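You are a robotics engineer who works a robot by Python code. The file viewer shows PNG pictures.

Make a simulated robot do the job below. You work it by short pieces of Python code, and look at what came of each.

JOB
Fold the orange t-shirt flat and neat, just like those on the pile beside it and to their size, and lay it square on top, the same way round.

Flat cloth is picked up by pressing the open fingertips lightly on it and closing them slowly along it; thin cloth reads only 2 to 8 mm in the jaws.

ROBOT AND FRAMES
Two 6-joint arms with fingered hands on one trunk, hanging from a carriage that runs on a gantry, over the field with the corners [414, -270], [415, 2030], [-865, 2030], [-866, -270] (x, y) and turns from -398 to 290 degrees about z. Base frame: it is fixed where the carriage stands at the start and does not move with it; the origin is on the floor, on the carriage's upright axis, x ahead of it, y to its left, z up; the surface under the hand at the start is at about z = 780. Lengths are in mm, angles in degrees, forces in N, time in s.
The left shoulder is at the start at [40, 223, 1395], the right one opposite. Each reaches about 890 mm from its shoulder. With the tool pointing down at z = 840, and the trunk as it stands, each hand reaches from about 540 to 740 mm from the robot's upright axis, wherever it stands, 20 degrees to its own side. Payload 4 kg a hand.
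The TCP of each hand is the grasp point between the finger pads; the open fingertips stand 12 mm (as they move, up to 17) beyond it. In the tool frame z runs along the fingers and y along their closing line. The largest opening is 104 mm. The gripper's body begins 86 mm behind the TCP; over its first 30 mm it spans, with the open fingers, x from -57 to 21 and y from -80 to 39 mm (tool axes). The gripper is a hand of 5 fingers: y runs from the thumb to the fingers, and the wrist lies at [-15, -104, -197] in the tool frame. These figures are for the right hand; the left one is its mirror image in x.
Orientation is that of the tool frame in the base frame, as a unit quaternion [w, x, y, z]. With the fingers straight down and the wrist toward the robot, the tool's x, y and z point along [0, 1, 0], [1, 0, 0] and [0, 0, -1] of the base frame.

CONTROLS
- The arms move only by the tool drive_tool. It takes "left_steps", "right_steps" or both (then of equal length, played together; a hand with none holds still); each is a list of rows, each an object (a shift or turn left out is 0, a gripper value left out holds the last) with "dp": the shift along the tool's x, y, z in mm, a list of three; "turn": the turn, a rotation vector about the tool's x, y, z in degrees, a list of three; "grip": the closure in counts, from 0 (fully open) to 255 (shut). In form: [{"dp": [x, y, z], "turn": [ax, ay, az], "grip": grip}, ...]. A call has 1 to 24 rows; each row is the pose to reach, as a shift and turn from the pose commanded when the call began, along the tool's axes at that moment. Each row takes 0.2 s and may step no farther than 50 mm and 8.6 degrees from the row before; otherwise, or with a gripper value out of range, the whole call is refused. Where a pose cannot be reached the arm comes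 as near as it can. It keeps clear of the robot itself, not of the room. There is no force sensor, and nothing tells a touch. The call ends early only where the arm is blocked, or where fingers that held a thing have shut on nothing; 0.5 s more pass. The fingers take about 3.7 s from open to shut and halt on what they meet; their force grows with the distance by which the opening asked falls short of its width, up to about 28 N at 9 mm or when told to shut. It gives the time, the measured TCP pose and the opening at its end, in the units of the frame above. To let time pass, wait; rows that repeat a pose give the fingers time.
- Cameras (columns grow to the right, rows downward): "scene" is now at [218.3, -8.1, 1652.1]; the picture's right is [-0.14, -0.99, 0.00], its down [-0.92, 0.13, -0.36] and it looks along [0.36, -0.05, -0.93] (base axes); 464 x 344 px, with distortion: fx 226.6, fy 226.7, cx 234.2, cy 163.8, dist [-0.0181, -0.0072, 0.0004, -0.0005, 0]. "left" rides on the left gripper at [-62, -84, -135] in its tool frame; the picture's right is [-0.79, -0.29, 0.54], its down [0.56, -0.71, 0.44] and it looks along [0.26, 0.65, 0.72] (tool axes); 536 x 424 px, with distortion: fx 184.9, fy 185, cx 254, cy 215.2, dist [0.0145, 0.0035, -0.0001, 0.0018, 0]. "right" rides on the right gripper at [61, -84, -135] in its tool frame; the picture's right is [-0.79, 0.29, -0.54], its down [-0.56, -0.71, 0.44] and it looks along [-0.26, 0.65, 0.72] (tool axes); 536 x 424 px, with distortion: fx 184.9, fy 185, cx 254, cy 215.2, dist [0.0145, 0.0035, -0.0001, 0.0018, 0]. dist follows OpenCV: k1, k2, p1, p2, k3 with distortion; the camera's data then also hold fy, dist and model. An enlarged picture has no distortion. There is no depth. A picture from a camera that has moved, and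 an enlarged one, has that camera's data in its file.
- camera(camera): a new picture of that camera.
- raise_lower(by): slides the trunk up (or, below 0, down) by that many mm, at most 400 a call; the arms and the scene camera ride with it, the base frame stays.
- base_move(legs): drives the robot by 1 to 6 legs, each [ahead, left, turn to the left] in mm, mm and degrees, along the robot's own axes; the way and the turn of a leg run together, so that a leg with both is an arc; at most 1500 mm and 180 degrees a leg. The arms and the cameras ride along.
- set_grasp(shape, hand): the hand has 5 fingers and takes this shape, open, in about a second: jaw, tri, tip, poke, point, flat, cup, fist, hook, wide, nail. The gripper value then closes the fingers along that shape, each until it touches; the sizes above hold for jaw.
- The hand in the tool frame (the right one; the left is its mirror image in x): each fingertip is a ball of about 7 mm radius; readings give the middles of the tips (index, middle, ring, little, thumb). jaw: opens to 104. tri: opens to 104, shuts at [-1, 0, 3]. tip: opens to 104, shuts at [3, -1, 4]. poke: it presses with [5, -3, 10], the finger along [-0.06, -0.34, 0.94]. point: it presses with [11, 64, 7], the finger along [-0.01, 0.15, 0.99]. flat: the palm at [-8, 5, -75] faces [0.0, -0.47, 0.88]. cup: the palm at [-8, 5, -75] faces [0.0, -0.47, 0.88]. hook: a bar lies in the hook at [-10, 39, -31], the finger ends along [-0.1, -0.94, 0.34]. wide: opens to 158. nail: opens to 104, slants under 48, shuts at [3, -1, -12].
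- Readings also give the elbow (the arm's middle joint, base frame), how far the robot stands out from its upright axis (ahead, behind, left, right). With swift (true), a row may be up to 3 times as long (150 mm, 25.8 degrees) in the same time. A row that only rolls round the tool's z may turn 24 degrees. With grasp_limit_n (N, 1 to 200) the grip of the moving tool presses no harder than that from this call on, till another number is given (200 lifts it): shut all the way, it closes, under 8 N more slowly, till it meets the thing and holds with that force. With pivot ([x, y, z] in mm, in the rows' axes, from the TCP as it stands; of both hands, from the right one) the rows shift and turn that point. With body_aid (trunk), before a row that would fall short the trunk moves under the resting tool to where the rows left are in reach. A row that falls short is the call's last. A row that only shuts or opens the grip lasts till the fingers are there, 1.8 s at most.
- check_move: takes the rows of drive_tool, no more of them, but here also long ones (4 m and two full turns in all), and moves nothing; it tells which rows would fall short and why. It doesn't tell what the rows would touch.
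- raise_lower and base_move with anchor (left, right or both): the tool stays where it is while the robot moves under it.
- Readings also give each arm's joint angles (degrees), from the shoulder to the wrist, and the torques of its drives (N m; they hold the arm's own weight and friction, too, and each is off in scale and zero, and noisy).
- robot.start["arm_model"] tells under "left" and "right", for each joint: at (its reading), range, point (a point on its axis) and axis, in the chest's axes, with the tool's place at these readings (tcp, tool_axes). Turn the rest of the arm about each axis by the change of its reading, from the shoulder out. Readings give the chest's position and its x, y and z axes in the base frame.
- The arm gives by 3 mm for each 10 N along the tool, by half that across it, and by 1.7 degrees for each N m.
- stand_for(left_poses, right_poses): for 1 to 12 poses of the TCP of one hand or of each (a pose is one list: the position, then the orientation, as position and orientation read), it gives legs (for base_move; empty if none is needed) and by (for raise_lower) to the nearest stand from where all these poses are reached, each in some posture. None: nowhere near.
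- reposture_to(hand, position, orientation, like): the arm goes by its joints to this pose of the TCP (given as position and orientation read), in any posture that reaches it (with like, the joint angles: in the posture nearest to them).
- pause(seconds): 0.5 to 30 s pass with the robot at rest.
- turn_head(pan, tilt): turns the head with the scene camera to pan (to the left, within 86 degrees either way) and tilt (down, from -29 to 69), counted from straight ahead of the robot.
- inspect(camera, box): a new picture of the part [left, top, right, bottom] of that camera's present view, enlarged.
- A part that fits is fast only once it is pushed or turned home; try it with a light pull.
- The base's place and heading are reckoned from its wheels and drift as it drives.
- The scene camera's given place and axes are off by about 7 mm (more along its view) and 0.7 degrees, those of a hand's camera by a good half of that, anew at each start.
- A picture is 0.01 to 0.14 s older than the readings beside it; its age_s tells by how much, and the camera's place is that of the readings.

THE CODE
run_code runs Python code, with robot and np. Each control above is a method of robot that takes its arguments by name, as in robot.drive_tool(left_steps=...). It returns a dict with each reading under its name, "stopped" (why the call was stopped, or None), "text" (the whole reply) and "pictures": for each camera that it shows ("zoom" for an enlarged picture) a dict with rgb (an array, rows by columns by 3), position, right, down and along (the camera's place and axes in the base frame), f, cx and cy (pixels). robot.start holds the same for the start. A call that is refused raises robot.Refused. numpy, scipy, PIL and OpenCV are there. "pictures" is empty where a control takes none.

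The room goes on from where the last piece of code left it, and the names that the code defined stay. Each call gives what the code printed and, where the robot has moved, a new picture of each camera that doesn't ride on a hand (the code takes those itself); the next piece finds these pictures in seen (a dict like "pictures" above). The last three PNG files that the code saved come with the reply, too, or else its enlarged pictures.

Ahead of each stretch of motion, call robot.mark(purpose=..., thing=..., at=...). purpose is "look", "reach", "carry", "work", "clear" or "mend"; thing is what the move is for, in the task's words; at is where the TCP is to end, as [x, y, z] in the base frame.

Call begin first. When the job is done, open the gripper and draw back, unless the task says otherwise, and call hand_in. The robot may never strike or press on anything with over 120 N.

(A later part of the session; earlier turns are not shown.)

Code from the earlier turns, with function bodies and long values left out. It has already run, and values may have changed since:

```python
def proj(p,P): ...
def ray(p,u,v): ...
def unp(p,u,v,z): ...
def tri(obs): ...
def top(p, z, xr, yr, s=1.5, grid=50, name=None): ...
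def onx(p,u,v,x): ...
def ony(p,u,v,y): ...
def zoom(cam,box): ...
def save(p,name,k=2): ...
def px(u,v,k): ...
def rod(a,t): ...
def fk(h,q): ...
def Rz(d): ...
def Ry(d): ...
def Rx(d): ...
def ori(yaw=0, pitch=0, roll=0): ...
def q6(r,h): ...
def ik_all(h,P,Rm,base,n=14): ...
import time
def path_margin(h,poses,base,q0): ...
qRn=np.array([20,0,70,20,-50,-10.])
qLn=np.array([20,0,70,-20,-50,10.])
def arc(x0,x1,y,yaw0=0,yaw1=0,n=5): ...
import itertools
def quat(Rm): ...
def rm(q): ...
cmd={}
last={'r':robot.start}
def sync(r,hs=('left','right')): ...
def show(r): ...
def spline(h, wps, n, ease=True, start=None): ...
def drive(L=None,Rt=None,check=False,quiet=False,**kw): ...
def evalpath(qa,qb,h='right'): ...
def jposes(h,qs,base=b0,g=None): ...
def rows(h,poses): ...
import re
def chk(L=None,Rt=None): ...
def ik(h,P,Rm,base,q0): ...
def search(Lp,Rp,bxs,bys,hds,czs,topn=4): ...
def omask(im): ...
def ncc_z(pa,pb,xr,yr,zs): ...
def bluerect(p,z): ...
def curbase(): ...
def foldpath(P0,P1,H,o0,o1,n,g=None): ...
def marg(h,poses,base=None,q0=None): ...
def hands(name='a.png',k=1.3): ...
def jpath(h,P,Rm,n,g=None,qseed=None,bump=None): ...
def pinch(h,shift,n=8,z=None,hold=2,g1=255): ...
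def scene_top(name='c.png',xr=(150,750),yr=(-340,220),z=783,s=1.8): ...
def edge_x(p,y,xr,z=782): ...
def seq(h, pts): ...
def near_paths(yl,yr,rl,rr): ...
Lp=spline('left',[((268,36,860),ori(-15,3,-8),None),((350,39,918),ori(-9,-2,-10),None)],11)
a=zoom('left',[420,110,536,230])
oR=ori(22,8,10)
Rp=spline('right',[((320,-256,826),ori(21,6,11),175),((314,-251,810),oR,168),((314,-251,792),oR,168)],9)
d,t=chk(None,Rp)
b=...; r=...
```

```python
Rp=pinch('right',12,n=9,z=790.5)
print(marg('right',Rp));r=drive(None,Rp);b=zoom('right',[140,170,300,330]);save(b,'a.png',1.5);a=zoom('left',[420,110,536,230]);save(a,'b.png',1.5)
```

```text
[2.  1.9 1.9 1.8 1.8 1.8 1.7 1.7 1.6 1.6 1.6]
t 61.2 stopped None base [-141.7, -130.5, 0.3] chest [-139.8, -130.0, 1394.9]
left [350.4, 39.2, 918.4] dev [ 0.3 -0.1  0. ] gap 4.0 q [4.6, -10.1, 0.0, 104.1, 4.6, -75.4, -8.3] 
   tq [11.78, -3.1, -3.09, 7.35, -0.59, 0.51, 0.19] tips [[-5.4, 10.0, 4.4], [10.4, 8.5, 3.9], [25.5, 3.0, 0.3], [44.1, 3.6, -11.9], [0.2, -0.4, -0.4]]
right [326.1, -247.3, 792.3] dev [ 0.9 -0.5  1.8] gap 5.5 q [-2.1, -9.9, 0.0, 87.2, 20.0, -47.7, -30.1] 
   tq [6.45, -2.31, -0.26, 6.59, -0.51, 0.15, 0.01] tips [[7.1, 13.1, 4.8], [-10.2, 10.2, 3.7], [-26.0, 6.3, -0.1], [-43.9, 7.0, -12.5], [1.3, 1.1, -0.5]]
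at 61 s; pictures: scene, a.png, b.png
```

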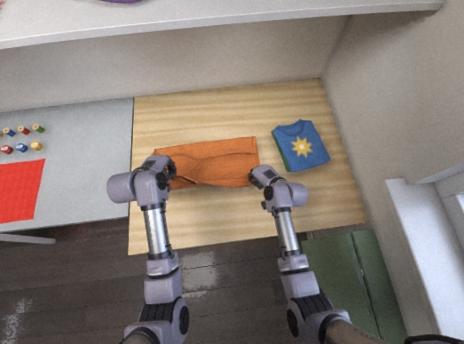

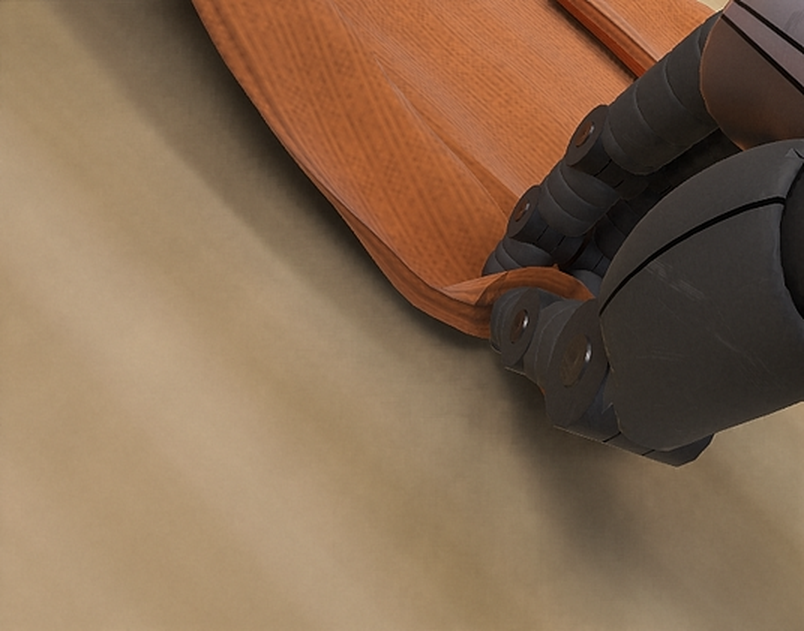

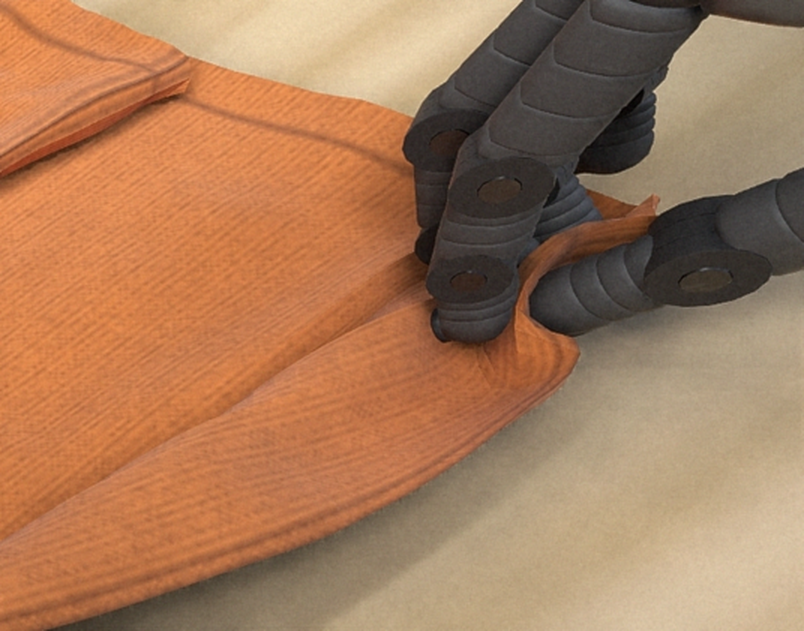

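```python
robot.mark(purpose='work',thing='orange t-shirt, fold the near side in',at=[468,39,806])
R1=spline('right',[((338,-251,817),ori(20,4,12),None),((360,-257,838),ori(16,-2,15),None),((384,-260,827),ori(14,-6,17),None),((396,-262,807),ori(12,-8,18),None)],18)
L1=spline('left',[((372,39,910),ori(-6,-3,-10),None),((424,39,870),ori(0,-7,-10),None),((468,38,806),ori(2,-8,-10),None)],12)
L1=[(cmd['left'][0]+np.array([0,0,-0.5*i]),cmd['left'][1],255) for i in range(1,7)]+[(p+np.array([0,0,-3*(1-(i+1)/12)]),o_,g) for i,(p,o_,g) in enumerate(L1)]
print([round(np.linalg.norm(x[0]-y[0])) for x,y in zip(L1,R1)])
print(marg('left',L1),marg('right',R1));d,t=chk(L1,R1);print(d)
if not d:
    r=drive(L1,R1)
    a=zoom('left',[220,150,536,400]);b=zoom('right',[0,90,300,330]);save(np.hstack([a['rgb'],b['rgb']]),'a.png',1.4);s1=scene_top()
```

```text
[313, 312, 310, 309, 308, 307, 305, 304, 304, 304, 304, 304, 304, 305, 306, 307, 308, 309]
[1.4 1.5 1.5 1.5 1.5 1.5 1.5 1.5 1.6 1.8 2.2 2.5 2.9 3.3 4.2 5.6 6.8 7.6] [1.6 1.6 1.5 1.5 1.5 1.6 1.7 1.9 2.2 2.6 3.1 3.6 4.1 4.4 4.7 4.9 5.1 5.2]
{}
t 66.0 stopped None base [-141.7, -130.5, 0.3] chest [-140.1, -130.0, 1394.9]
left [466.5, 37.5, 805.7] dev [-1.5 -0.5 -0.3] gap 2.4 q [28.8, -7.2, 0.0, 49.1, 0.7, -48.2, 5.7] 
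   tq [18.17, -2.99, -3.06, 7.31, -0.85, 0.54, 0.22] tips [[-6.2, 10.1, 5.7], [10.4, 8.5, 3.9], [25.5, 3.0, 0.3], [44.9, 2.9, -12.3], [0.9, -2.0, -0.8]]
right [395.6, -262.1, 806.9] dev [-0.4 -0.1 -0.1] gap 3.1 q [17.2, -6.4, 0.0, 68.9, 17.0, -60.6, -11.5] 
   tq [13.85, -1.48, -0.12, 8.19, -0.52, 0.56, -0.01] tips [[6.8, 11.8, 3.8], [-10.4, 9.7, 4.0], [-25.7, 3.1, 0.1], [-43.5, 4.8, -12.4], [0.8, -1.3, -0.2]]
at 66 s; pictures: scene, a.png, c.png
```

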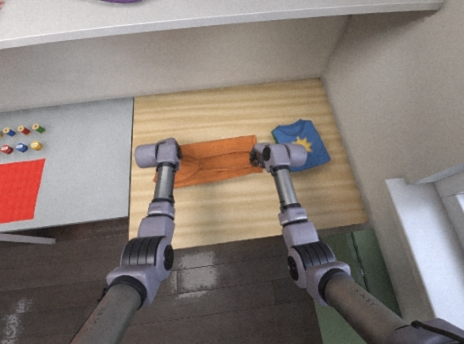

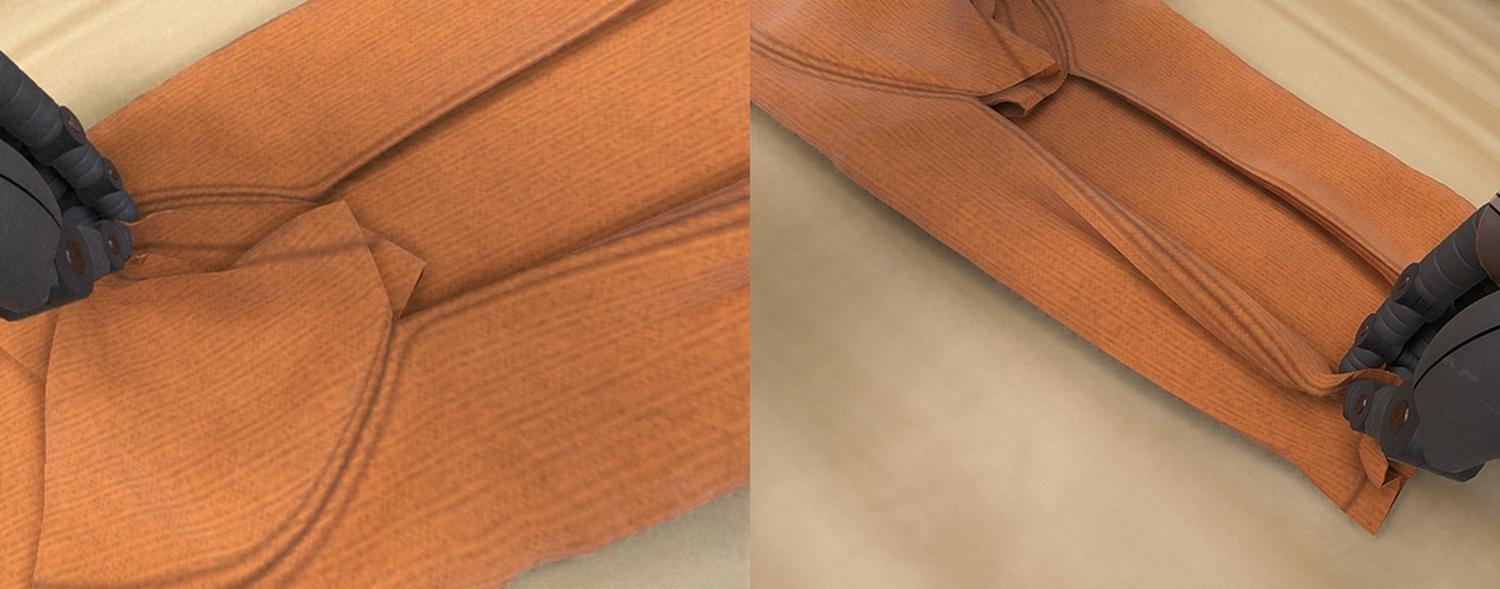

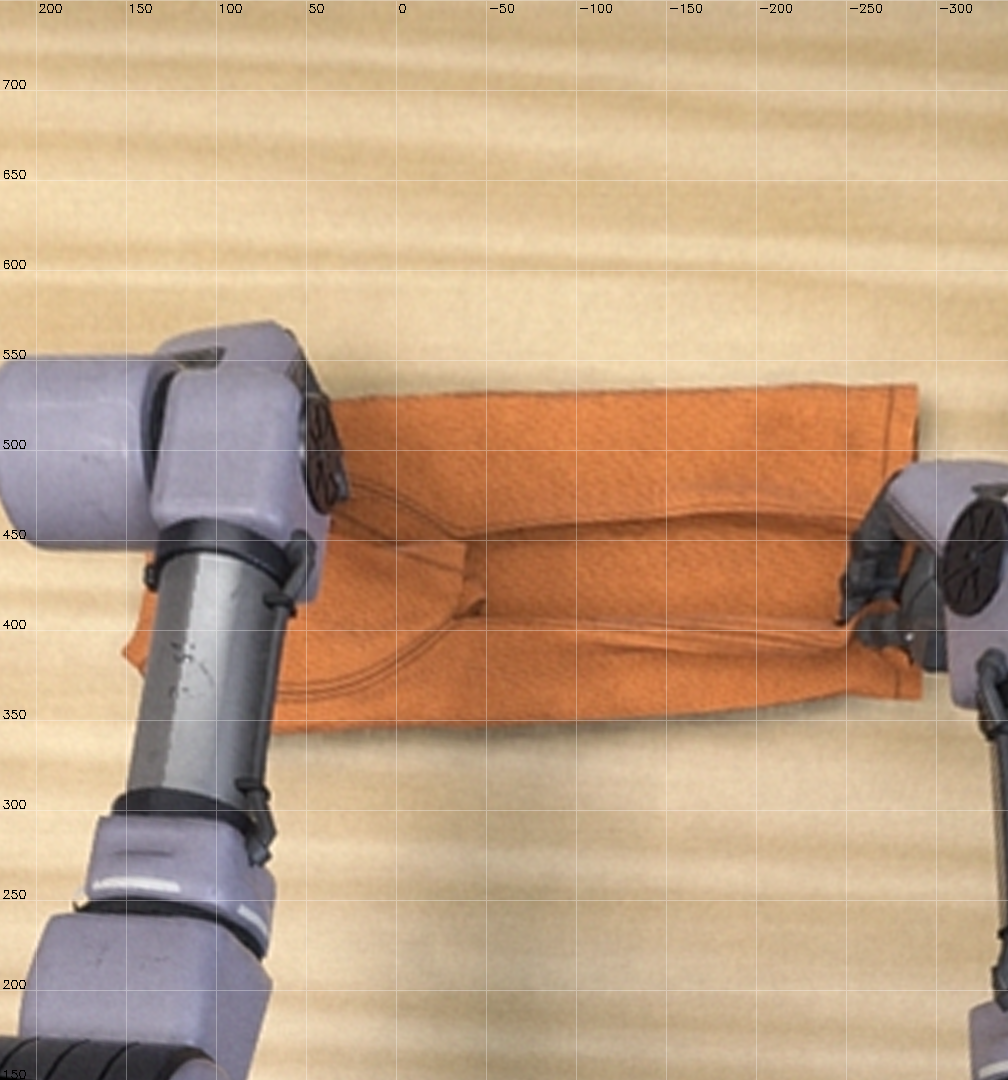

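```python
robot.mark(purpose='clear',thing='orange t-shirt, near side',at=[500,38,850])
Lp=seq('left',[(3,0,-1,255),(6,0,-2,250),(8,0,-1,232),(11,0,0,214),(15,0,1,196),(20,0,3,185),(27,0,7,185),(34,0,14,185),(38,0,26,185),(38,0,44,185)])
Rp=seq('right',[(-1,-1,-2,255),(-2,-2,-4,250),(0,-2,-4,232),(4,-2,-3,214),(8,-2,-2,196),(14,-2,0,185),(23,-2,3,185),(33,-2,8,185),(42,-2,20,185),(46,-2,42,185)])
print(marg('left',Lp),marg('right',Rp));d,t=chk(Lp,Rp);print(d)
if not d:
    r=drive(Lp,Rp)
    a=zoom('left',[220,150,536,424]);b=zoom('right',[0,130,300,424]);save(np.hstack([a['rgb'],b['rgb']]),'a.png',1.4);s1=scene_top()
```

```text
[ 8.1  8.6  8.8  9.2  9.8 10.4 11.3 12.  11.8 10.8] [5.3 5.5 5.5 5.5 5.6 5.7 5.8 6.7 7.3 7. ]
{}
t 68.9 stopped None base [-141.7, -130.5, 0.3] chest [-140.1, -130.0, 1394.9]
left [504.1, 37.8, 849.3] dev [-1.9 -0.2 -0.7] gap 28.4 q [35.3, -7.1, 0.0, 46.3, 0.8, -51.8, 6.5] 
   tq [20.87, -2.24, -2.89, 6.95, -0.74, 0.58, 0.15] tips [[-6.9, 21.3, 3.5], [10.0, 21.0, 3.7], [28.6, 22.4, -0.4], [48.0, 22.1, -12.7], [-0.5, -21.6, 3.8]]
right [441.9, -263.6, 849.1] dev [-0.1  0.4  0.1] gap 28.2 q [24.9, -6.0, 0.0, 65.2, 16.8, -64.2, -9.6] 
   tq [16.3, -0.74, -0.31, 8.08, -0.41, 0.62, -0.04] tips [[7.6, 20.8, 4.1], [-9.7, 21.3, 4.2], [-27.3, 21.8, 0.1], [-47.5, 21.4, -11.8], [0.3, -21.5, 2.1]]
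at 69 s; pictures: scene, a.png, c.png
```

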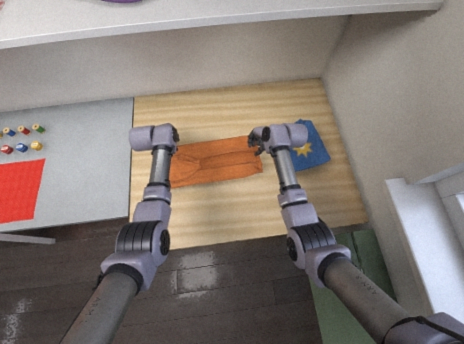

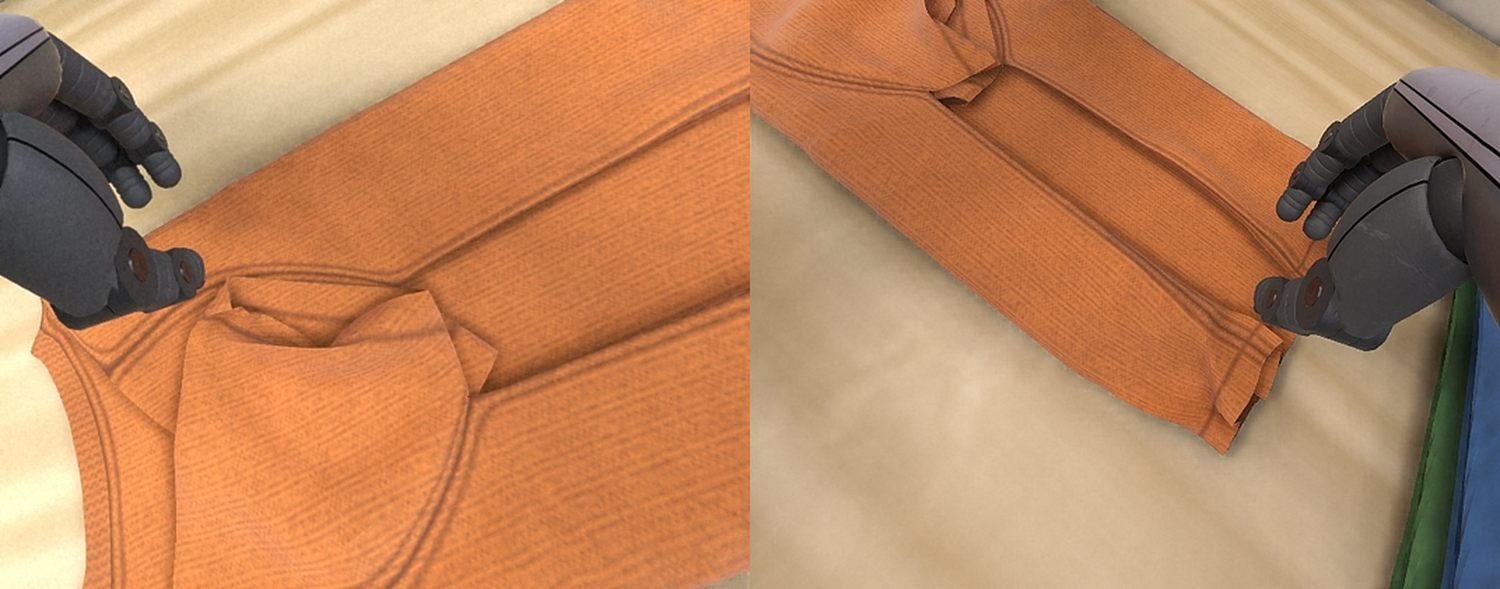

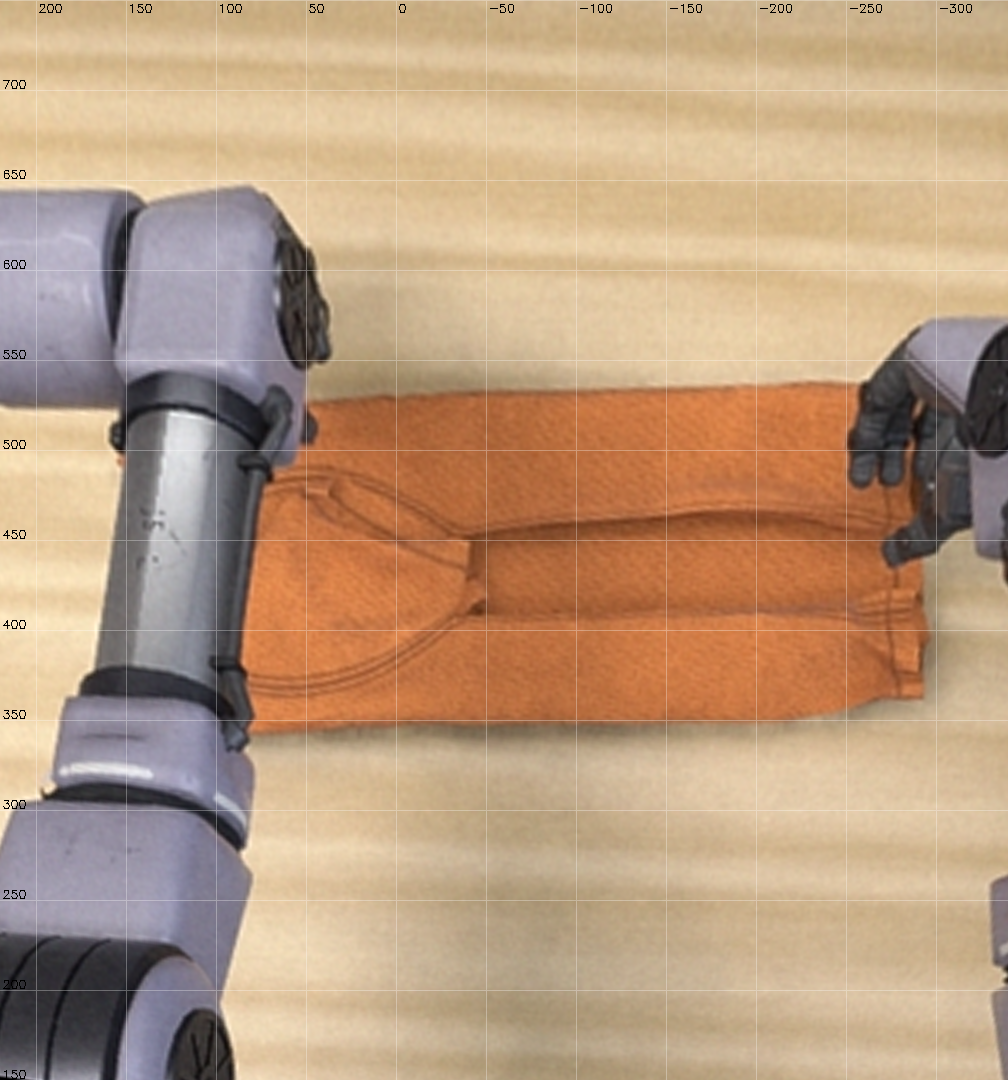

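```python
a=zoom('left',[235,240,435,390]);b=zoom('right',[160,250,290,375]);save(a,'a.png');save(b,'b.png')
c=zoom('scene',[160,130,270,195]);save(c,'c.png',3)
```

```text
at 69 s; pictures: a.png, b.png, c.png
```

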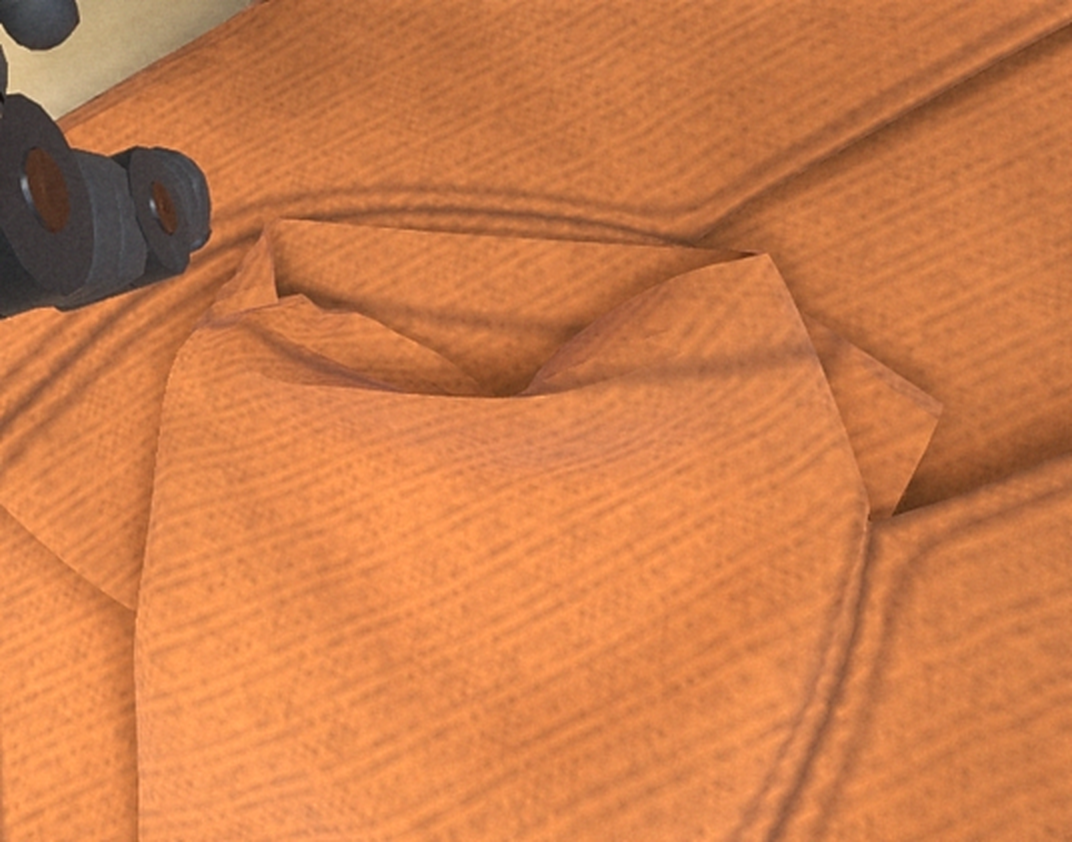

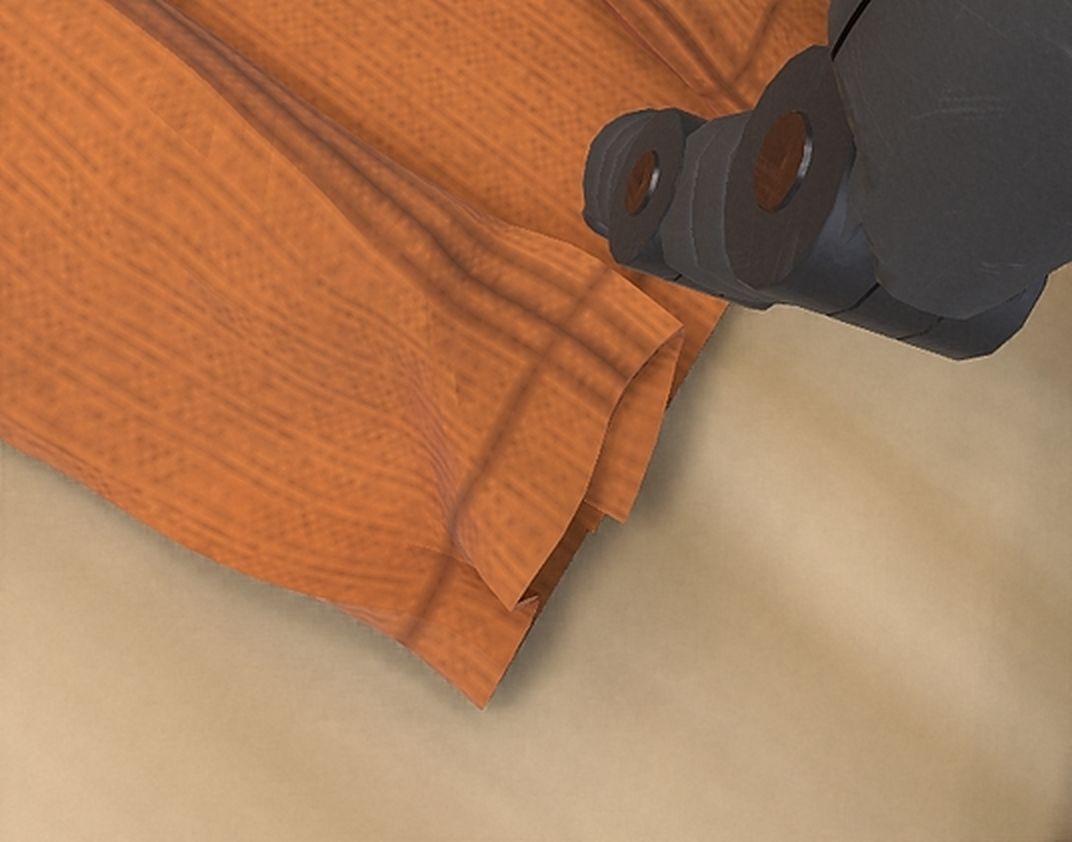

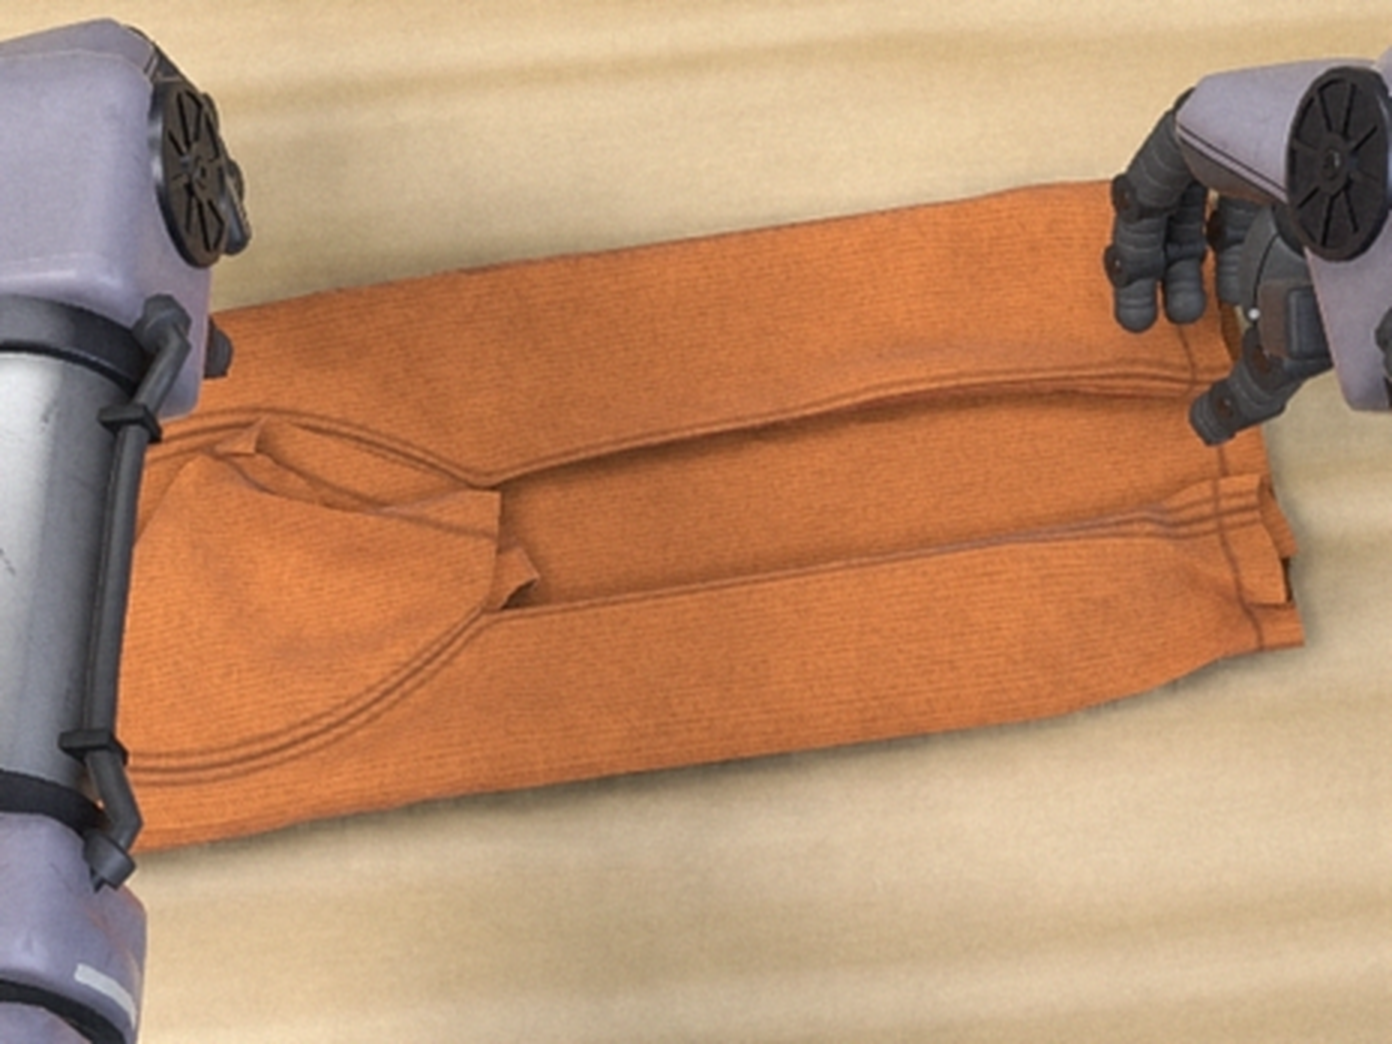

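```python
for n,uva,uvc in [('pleat mid',(520,395),(395,513)),('cuff corner low',(768,254),(499,492)),('cuff tip',(272,220),(265,423)),('top layer tip',(300,295),(255,455)),('far sleeve corner',(942,408),(540,577)),('far pit',(700,240),(487,484)),('near pit',(868,520),(485,612))]:
    print(n,tri([(a,*px(*uva,2)),(c,*px(*uvc,3))]))
B=curbase();print(B)
for z in (760,820,880,940,1000):
    ps=[];q=q6(last['r'],'left')
    wp=[((B[0]+450,B[1]+330,880),ori(-45,0)),((B[0]+300,B[1]+380,z+20),ori(-90,20)),((B[0]+20,B[1]+300,z),ori(-90,45))]+[((B[0]+20,B[1]+y,z),ori(-90,45)) for y in range(260,-1,-20)]
    ps=[(np.array(p,float),o_,None) for p,o_ in wp]
    d,t=chk(ps);m=re.search(r'\(row (\d+): ([^;]*)',t)
    print(z,(ps[int(m.group(1))-1][0]-[B[0],B[1],0],m.group(2)) if m else 'ok')
```

```text
pleat mid (array([444.6,  -2.2, 782.8]), [4.771181766692948, 4.771181766692982])
cuff corner low (array([446.1, -43.9, 793.4]), [2.3018917759508954, 2.3018917759508484])
cuff tip (array([493. ,  35.6, 764. ]), [1.906857562846091, 1.9068575628460445])
top layer tip (array([473.3,  34.9, 782.5]), [2.8261366432858517, 2.826136643285875])
far sleeve corner (array([417.8, -53.9, 785.7]), [2.1796886656973467, 2.179688665697331])
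far pit (array([453.2, -38.5, 783. ]), [1.4224829171749964, 1.4224829171749367])
near pit (array([408.4, -35.1, 783.9]), [1.9353101013587923, 1.9353101013587917])
(-140.1, -130.0, 0.22918189575410042, 1394.9)
760 ok
820 ok
880 ok
940 ok
1000 (array([  20.,  300., 1000.]), 'joint 4 at its end (1 is at the shoulder)')
at 69 s; pictures: scene
```

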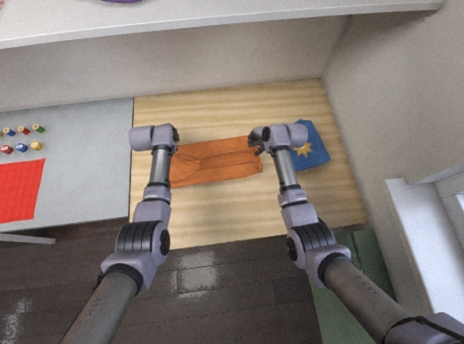

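```python
b2=zoom('right',[10,100,150,210]);save(b2,'a.png')
top(b2,790,(340,540),(-100,160),4,grid=20,name='b.png');
top(a,790,(340,540),(-100,160),4,grid=20,name='c.png');
```

```text
at 69 s; pictures: a.png, b.png, c.png
```

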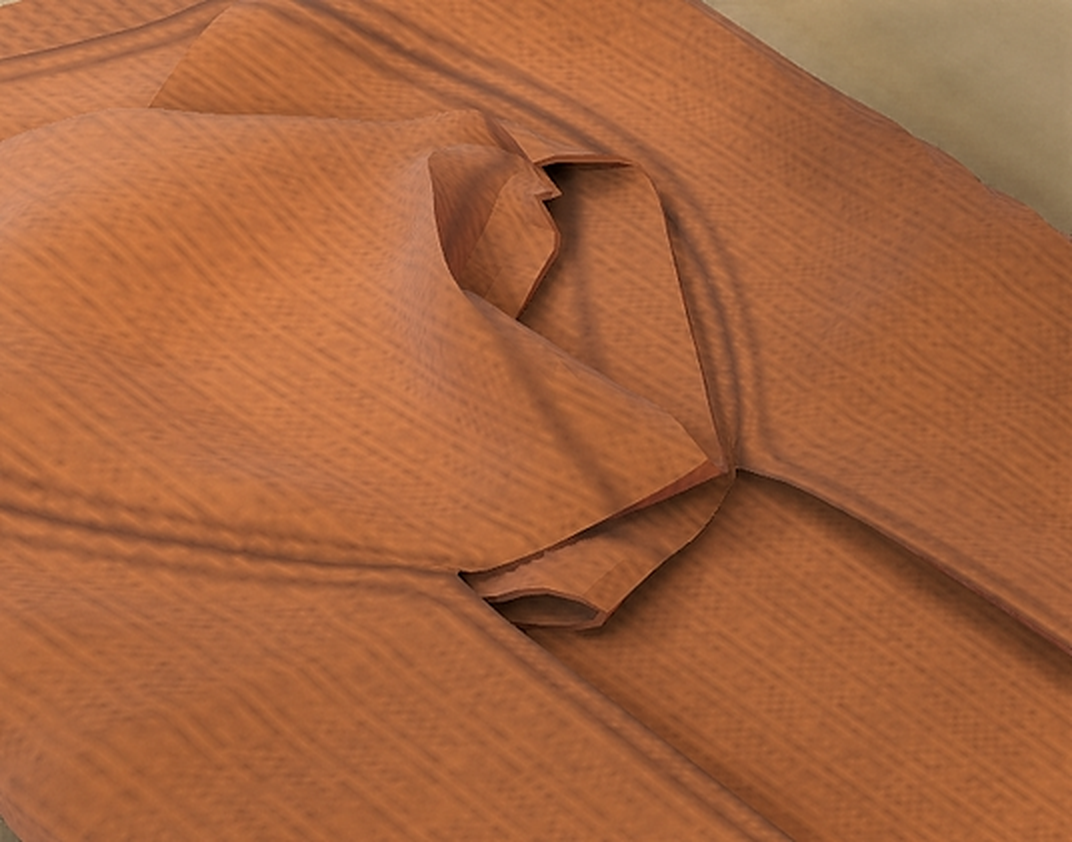

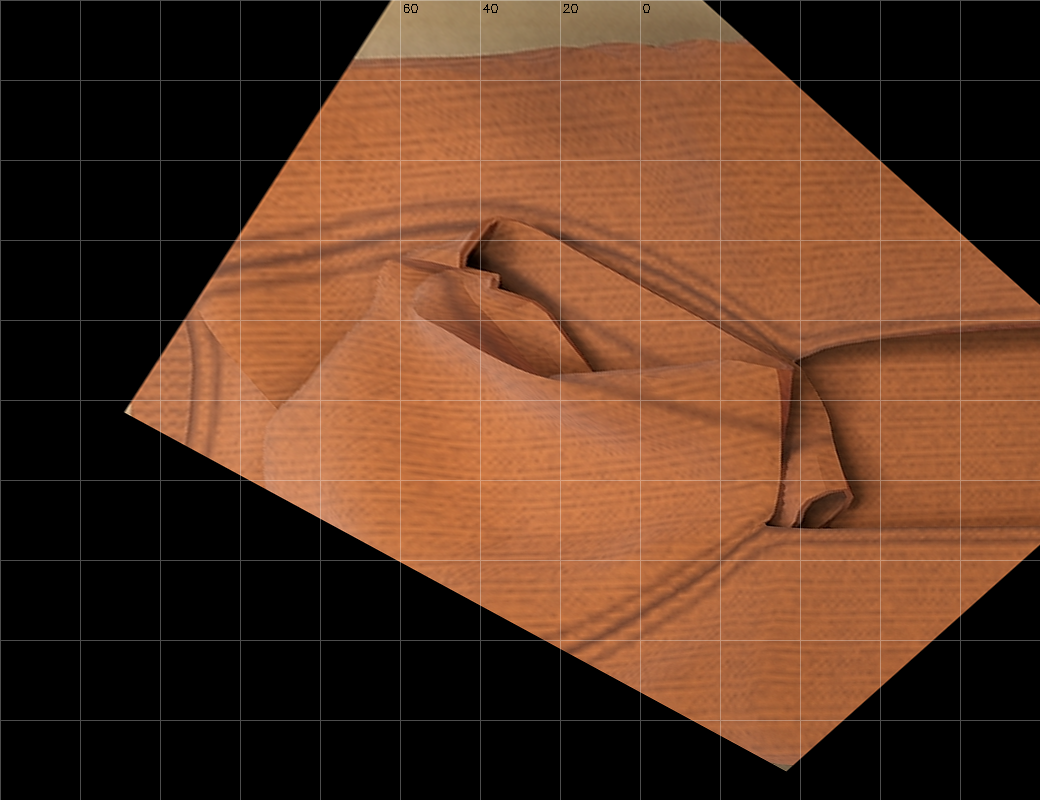

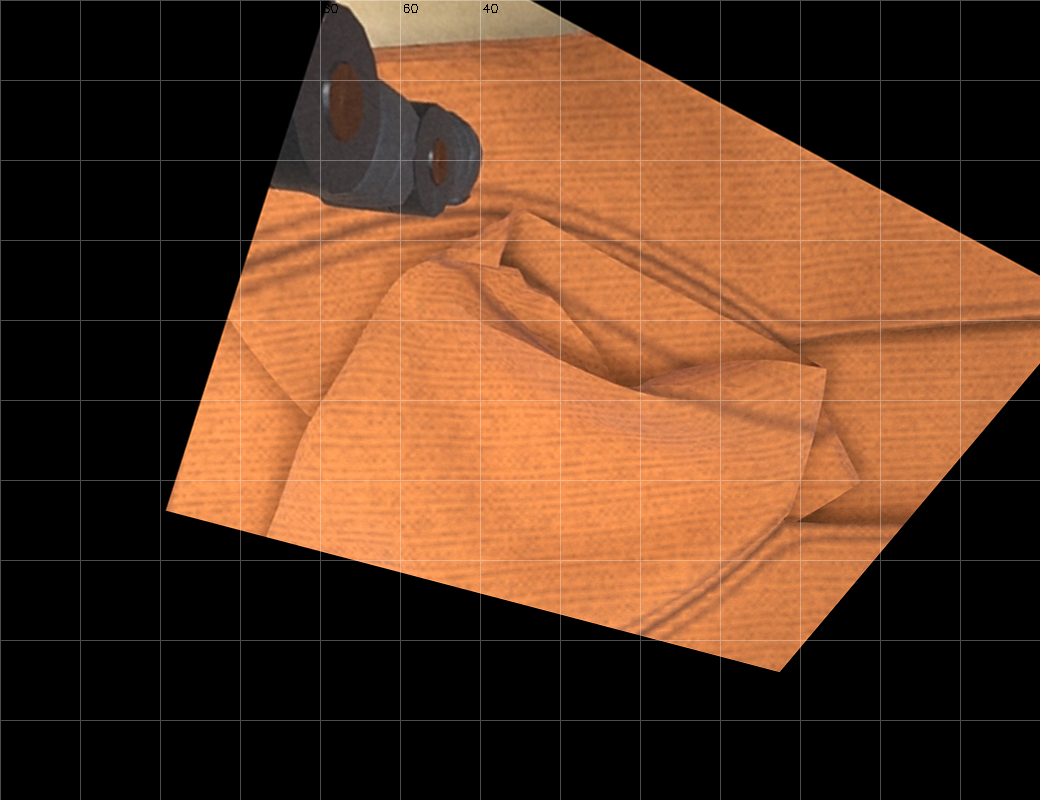

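```python
def segd(a,b,c,d):
    s=np.linspace(0,1,12)[:,None];A=a+(b-a)*s;C=c+(d-c)*s
    return np.linalg.norm(A[:,None]-C[None],axis=2).min()
def body(h,q,base):
    p,r_,pts,axs=fk(h,q);B=Rz(base[2]);T=lambda v:B@v+[base[0],base[1],base[3]]
    sg=1 if h=='right' else -1
    wi=pts[3]+axs[3]*((pts[4]-pts[3])@axs[3])
    tool=lambda v:T(p+r_@(np.array(v,float)*[sg,1,1]))
    return [(T(pts[1]),T(pts[2]),58),(T(pts[2]),T(wi),45),(T(wi),T(pts[4]),50),(T(pts[4]),tool((-15,-30,-100)),45),(tool((-18,-10,-90)),tool((-12,10,-25)),40),(tool((61,-84,-135)),tool((20,-70,-150)),22)]
def evalpair(Lpose,Rpose,base,ql=None,qr=None):
    ql,el,ml,_=ik('left',*Lpose,base,qLn if ql is None else ql);qr,er,mr,_=ik('right',*Rpose,base,qRn if qr is None else qr)
    if el>1 or er>1: return dict(ok=False,ml=-el,mr=-er,ql=ql,qr=qr,gap=0,wall=0,shelf=0)
    bl=body('left',ql,base);br=body('right',qr,base)
    gap=min(segd(a[0],a[1],b[0],b[1])-a[2]-b[2] for a in bl[1:] for b in br[1:])
    wall=min(min(min(c[0][1],c[1][1])-c[2]+660,812-max(c[0][0],c[1][0])-c[2]) for c in bl+br)
    sh=1e9
    for c in bl+br:
        for s_ in np.linspace(0,1,9):
            v=c[0]+(c[1]-c[0])*s_;sh=min(sh,np.hypot(max(0,522-v[0]),max(0,1308-v[2],v[2]-1340))-c[2])
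    return dict(ok=True,ml=round(float(ml),1),mr=round(float(mr),1),ql=ql,qr=qr,gap=round(float(gap)),wall=round(float(wall)),shelf=round(float(sh)))
def best_stand(pairs,ctr,hds,dists,lats,czs,topn=5,minel=18):
    out=[]
    for hd,di,la,cz in itertools.product(hds,dists,lats,czs):
        xy=np.array(ctr)-Rz(hd)[:2,:2]@[di,la];b=(round(float(xy[0])),round(float(xy[1])),hd,cz)
        if b[1]<-265: continue
        sc=1e9;es=[]
        for Lq,Rq in pairs:
            e=evalpair(Lq,Rq,b)
            if not e['ok']: sc=-99;break
            sc=min(sc,e['ml'],e['mr'],e['gap']/5,e['wall']/8,e['shelf']/10,(e['ql'][2]-minel)/2,(e['qr'][2]-minel)/2);es.append({k:v for k,v in e.items() if k not in('ok','ql','qr')}|{'el':(round(e['ql'][2]),round(e['qr'][2]))})
            if sc<-3:break
        if sc>-3: out.append((round(float(sc),1),b,(di,la),es))
    out.sort(key=lambda a:-a[0]);return out[:topn]
t=time.time()
for yl,yr,rl,rr in ((-95,-65,-10,12),(-100,-55,-10,12),(-110,-55,-10,14)):
    print(yl,yr,rl,rr)
    for o_ in best_stand([(((510,-268,792),ori(yl,0,rl)),((388,-268,792),ori(yr,0,rr)))],(449,-268),(-30,-45,-60),(520,570,620,670),(-40,-20,0,20),(1300,1395),3): print('  ',o_)
print(time.time()-t)
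```

```text
-95 -65 -10 12
-100 -55 -10 12
-110 -55 -10 14
4.041253089904785
at 69 s; pictures: none, as the robot has not moved
```

```python
def brief(e): return {k:(v.round() if k in('ql','qr') else v) for k,v in e.items() if k!='ok'}
for hd,di,la in itertools.product((-45,-65,-80),(560,620),(-20,20)):
    xy=np.array((449,-268))-Rz(hd)[:2,:2]@[di,la];b=(round(xy[0]),round(xy[1]),hd,1395)
    print(b,brief(evalpair(((510,-268,792),ori(-100,0,-10)),((388,-268,792),ori(-55,0,12)),b)))
```

```text
(67, 142, -45, 1395) {'ml': np.float64(-28.91422485421931), 'mr': np.float64(-0.00021058134324895844), 'ql': array([ 47., -12.,  18.,  30., -49., -60.]), 'qr': array([  7., -22.,  67., -26., -37.,  25.]), 'gap': 0, 'wall': 0, 'shelf': 0}
(39, 114, -45, 1395) {'ml': np.float64(-22.703269977357397), 'mr': np.float64(-34.132043769018225), 'ql': array([ 46.,  -8.,  21.,  33., -52., -63.]), 'qr': array([  8., -23.,  63., -34., -35.,  31.]), 'gap': 0, 'wall': 0, 'shelf': 0}
(25, 185, -45, 1395) {'ml': np.float64(-76.19679656906696), 'mr': np.float64(-0.0006496794162711595), 'ql': array([ 55., -10.,   6.,  30., -43., -58.]), 'qr': array([ 19., -19.,  51., -27., -34.,  31.]), 'gap': 0, 'wall': 0, 'shelf': 0}
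(-4, 156, -45, 1395) {'ml': np.float64(-69.70180802791943), 'mr': np.float64(-9.821982312395307e-05), 'ql': array([ 55.,  -7.,   8.,  33., -47., -61.]), 'qr': array([ 20., -22.,  45., -36., -31.,  40.]), 'gap': 0, 'wall': 0, 'shelf': 0}
(230, 248, -65, 1395) {'ml': 2.6, 'mr': -4.5, 'ql': array([ 33., -14.,  40.,  19., -46., -37.]), 'qr': array([ 12., -16.,  68.,   1., -45.,  -8.]), 'gap': 64, 'wall': 186, 'shelf': 11}
(194, 231, -65, 1395) {'ml': 5.6, 'mr': -8.7, 'ql': array([ 31., -10.,  44.,  23., -50., -40.]), 'qr': array([ 13., -20.,  64.,  -5., -42.,  -5.]), 'gap': 64, 'wall': 186, 'shelf': 41}
(205, 302, -65, 1395) {'ml': np.float64(-31.54526917008442), 'mr': np.float64(-0.03946435300693375), 'ql': array([ 42., -12.,  27.,  19., -40., -35.]), 'qr': array([ 25., -14.,  49.,   3., -39.,  -6.]), 'gap': 0, 'wall': 0, 'shelf': 0}
(169, 285, -65, 1395) {'ml': np.float64(-24.40226166703647), 'mr': np.float64(-0.0026144151924542393), 'ql': array([ 41.,  -9.,  29.,  24., -43., -39.]), 'qr': array([ 27., -17.,  45.,  -3., -36.,  -1.]), 'gap': 0, 'wall': 0, 'shelf': 0}
(371, 287, -80, 1395) {'ml': -4.8, 'mr': -0.2, 'ql': array([ 23., -17.,  53.,   5., -43., -17.]), 'qr': array([ 19., -12.,  62.,  16., -51., -27.]), 'gap': 64, 'wall': 156, 'shelf': -58}
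(332, 280, -80, 1395) {'ml': -1.3, 'mr': -4.3, 'ql': array([ 22., -13.,  57.,  10., -46., -20.]), 'qr': array([ 20., -16.,  59.,  11., -49., -25.]), 'gap': 64, 'wall': 186, 'shelf': -58}
(361, 346, -80, 1395) {'ml': np.float64(-2.439932488180341), 'mr': np.float64(-0.008783009612346319), 'ql': array([ 49., -14.,   6.,  16., -22., -21.]), 'qr': array([ 35., -10.,  37.,  21., -42., -30.]), 'gap': 0, 'wall': 0, 'shelf': 0}
(322, 339, -80, 1395) {'ml': 9.0, 'mr': 4.9, 'ql': array([ 41., -11.,  25.,  16., -33., -23.]), 'qr': array([ 37., -13.,  32.,  17., -38., -27.]), 'gap': 64, 'wall': 186, 'shelf': -58}
at 69 s; pictures: none, as the robot has not moved
```

```python
qLc=q6(last['r'],'left')
# move the right arm aside only in the check
Rside=(np.array([300,-480,950.]),ori(10,0,10),None)
for j1,el in ((25,40),(30,40),(35,35),(40,30),(50,30)):
    qa=np.array([j1,-5,el,-5,-45,0.]);j2s=np.arange(-7,-23.1,-1.)
    qs=[qLc+(qa-qLc)*s_ for s_ in (.3,.6,1)]+[np.array([j1,j2,el,-5,-45,0.]) for j2 in j2s]
    Lq=jposes('left',qs,curbase());Rq=[((cmd['right'][0]+(Rside[0]-cmd['right'][0])*min(1,(i+1)/3)),cmd['right'][1],None) for i in range(len(Lq))]
    d,t=chk(Lq,Rq);m=re.search(r'left hand would fall short.*?\(row (\d+): ([^;]*)',t)
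    print(j1,(qs[int(m.group(1))-1].round(1),m.group(2)) if m else 'ok')
print('mixed')
for o_ in best_stand([(((510,-268,792),ori(-90,0,-10)),((388,-272,792),ori(80,8,8)))],(449,-268),(0,-10,-20,-30),(430,480,530),(-40,-20,0,20),(1395,),4): print('  ',o_)
print('diag')
for yl,yr in ((-120,-55),(-130,-50)):
  for o_ in best_stand([(((508,-268,792),ori(yl,0,-14)),((390,-268,792),ori(yr,0,14)))],(449,-268),(-50,-57,-64),(540,570,600,630,660),(-45,-30,-15,0),(1300,1350,1395),4): print('  ',yl,yr,o_)
```

```text
25 (array([ 25., -14.,  40.,  -5., -45.,   0.]), "the arm would meet the robot's body")
30 (array([ 30., -16.,  40.,  -5., -45.,   0.]), "the arm would meet the robot's body")
35 (array([ 35., -18.,  35.,  -5., -45.,   0.]), "the arm would meet the robot's body")
40 (array([ 40., -20.,  30.,  -5., -45.,   0.]), "the arm would meet the robot's body")
50 (array([ 50., -23.,  30.,  -5., -45.,   0.]), "the arm would meet the robot's body")
mixed
   (1.8, (33, -28, -30, 1395), (480, 0), [{'ml': 2.5, 'mr': 1.8, 'gap': 41, 'wall': 202, 'shelf': 213, 'el': (46, 46)}])
   (1.0, (43, -11, -30, 1395), (480, -20), [{'ml': 1.0, 'mr': 3.4, 'gap': 41, 'wall': 202, 'shelf': 206, 'el': (44, 48)}])
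   (0.5, (23, -45, -30, 1395), (480, 20), [{'ml': 4.1, 'mr': 0.5, 'gap': 41, 'wall': 202, 'shelf': 215, 'el': (48, 44)}])
   (0.4, (5, -85, -20, 1395), (480, -20), [{'ml': 7.0, 'mr': 0.4, 'gap': 41, 'wall': 202, 'shelf': 178, 'el': (22, 59)}])
diag
   -130 -50 (-2.2, (253, 237, -64, 1350), (540, -45), [{'ml': 9.8, 'mr': -2.2, 'gap': 52, 'wall': 139, 'shelf': -18, 'el': (24, 84)}])
   -130 -50 (-2.8, (240, 264, -64, 1300), (570, -45), [{'ml': 10.0, 'mr': -2.8, 'gap': 52, 'wall': 139, 'shelf': 7, 'el': (26, 86)}])
at 69 s; pictures: scene
```

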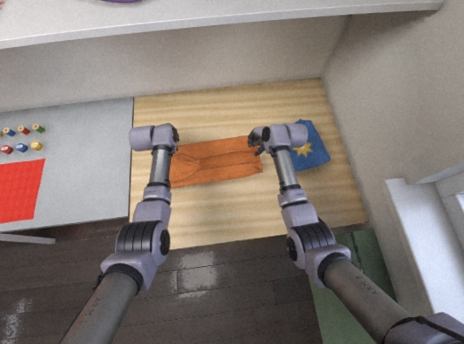

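```python
def rotpose(P,Rm,C,a): 
    C=np.array([C[0],C[1],0.]);return (C+Rz(a)@(np.array(P,float)-C),Rz(a)@Rm)
LP=((432,55,797),ori(-42,2,-8));RP=((447,-235,795),ori(2,2,9))
for C in ((440,-40),(440,-80)):
  for ang in (40,48):
    prs=[(rotpose(*LP,C,a_),rotpose(*RP,C,a_)) for a_ in (0,ang/2,ang)]
    print(C,ang,prs[-1][0][0],prs[-1][1][0])
    for o_ in best_stand(prs,(440,-100),(0,-8,8),(400,440,480,520),(-40,-20,0,20),(1395,),2): print('  ',o_)
```

```text
(440, -40) 40 [372.8  27.6 797. ] [ 570.7 -184.9  795. ]
(440, -40) 48 [364.   17.6 797. ] [ 589.6 -165.3  795. ]
(440, -80) 40 [347.1  18.3 797. ] [ 545.  -194.2  795. ]
(440, -80) 48 [334.3   4.4 797. ] [ 559.9 -178.5  795. ]
at 69 s; pictures: none, as the robot has not moved
```

```python
C=(440,-60)
for b_ in [(0,-100,0,1395),(30,-60,-8,1395)]:
    for a_ in (0,22,44):
        print(b_,a_,brief(evalpair(rotpose(*LP,C,a_),rotpose(*RP,C,a_),b_)))
for yl,yr in ((-65,2),(-65,15),(-80,10)):
    LP=((432,60,797),ori(yl,2,-8));RP=((447,-240,795),ori(yr,2,9))
    prs=[(rotpose(*LP,C,a_),rotpose(*RP,C,a_)) for a_ in (0,22,44)]
    for o_ in best_stand(prs,(440,-100),(0,-8,8),(340,380,420,460),(-40,-20,0,20),(1395,),2): print('  ',yl,yr,o_)
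```

```text
(0, -100, 0, 1395) 0 {'ml': 9.2, 'mr': -3.8, 'ql': array([ -0.,  -2.,  90.,  31., -67., -46.]), 'qr': array([ -6., -15.,  89.,  -4., -45.,  -4.]), 'gap': 231, 'wall': 279, 'shelf': 272}
(0, -100, 0, 1395) 22 {'ml': 0.9, 'mr': 2.1, 'ql': array([-13., -11., 100.,  14., -54., -27.]), 'qr': array([  9.,  -9.,  76.,  16., -53., -28.]), 'gap': 226, 'wall': 245, 'shelf': 262}
(0, -100, 0, 1395) 44 {'ml': np.float64(-7.203754471556612), 'mr': np.float64(-0.0008266254408042114), 'ql': array([-22., -23., 100., -11., -40.,  -6.]), 'qr': array([ 28.,  -8.,  50.,  29., -57., -52.]), 'gap': 0, 'wall': 0, 'shelf': 0}
(30, -60, -8, 1395) 0 {'ml': 9.6, 'mr': -4.7, 'ql': array([-11.,  -2., 100.,  28., -62., -39.]), 'qr': array([ -6., -16.,  91.,   2., -48., -15.]), 'gap': 231, 'wall': 315, 'shelf': 277}
(30, -60, -8, 1395) 22 {'ml': -1.4, 'mr': -0.0, 'ql': array([-22., -13., 106.,   9., -49., -22.]), 'qr': array([  9., -12.,  76.,  18., -57., -36.]), 'gap': 211, 'wall': 245, 'shelf': 256}
(30, -60, -8, 1395) 44 {'ml': np.float64(-36.01600105334494), 'mr': np.float64(-0.0136558984761457), 'ql': array([-29., -23., 103., -18., -33.,   2.]), 'qr': array([ 28., -11.,  49.,  28., -61., -57.]), 'gap': 0, 'wall': 0, 'shelf': 0}
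   -65 2 (-2.6, (-18, -144, 8, 1395), (460, -20), [{'ml': 10.0, 'mr': -2.6, 'gap': 234, 'wall': 243, 'shelf': 246, 'el': (67, 89)}, {'ml': 7.5, 'mr': 4.5, 'gap': 234, 'wall': 243, 'shelf': 268, 'el': (88, 78)}, {'ml': -1.7, 'mr': 8.7, 'gap': 234, 'wall': 184, 'shelf': 233, 'el': (98, 53)}])
   -65 15 (-1.6, (-16, -164, 8, 1395), (460, 0), [{'ml': 12.3, 'mr': -1.6, 'gap': 231, 'wall': 223, 'shelf': 245, 'el': (67, 90)}, {'ml': 10.5, 'mr': 5.0, 'gap': 231, 'wall': 223, 'shelf': 254, 'el': (88, 75)}, {'ml': 1.7, 'mr': 11.8, 'gap': 231, 'wall': 181, 'shelf': 212, 'el': (99, 41)}])
   -65 15 (-1.7, (-18, -144, 8, 1395), (460, -20), [{'ml': 10.0, 'mr': 1.4, 'gap': 231, 'wall': 243, 'shelf': 246, 'el': (67, 91)}, {'ml': 7.5, 'mr': 7.6, 'gap': 231, 'wall': 241, 'shelf': 254, 'el': (88, 75)}, {'ml': -1.7, 'mr': 13.6, 'gap': 231, 'wall': 181, 'shelf': 213, 'el': (98, 42)}])
   -80 10 (-0.2, (-18, -144, 8, 1395), (460, -20), [{'ml': 10.9, 'mr': -0.2, 'gap': 228, 'wall': 243, 'shelf': 238, 'el': (57, 90)}, {'ml': 8.8, 'mr': 6.5, 'gap': 228, 'wall': 242, 'shelf': 259, 'el': (83, 76)}, {'ml': 2.1, 'mr': 11.6, 'gap': 228, 'wall': 184, 'shelf': 222, 'el': (96, 47)}])
   -80 10 (-0.5, (-20, -100, 0, 1395), (460, 0), [{'ml': 12.2, 'mr': -0.1, 'gap': 228, 'wall': 279, 'shelf': 239, 'el': (70, 87)}, {'ml': 10.3, 'mr': 4.9, 'gap': 228, 'wall': 242, 'shelf': 253, 'el': (90, 69)}, {'ml': 1.3, 'mr': 15.1, 'gap': 228, 'wall': 184, 'shelf': 181, 'el': (101, 17)}])
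at 69 s; pictures: none, as the robot has not moved
```

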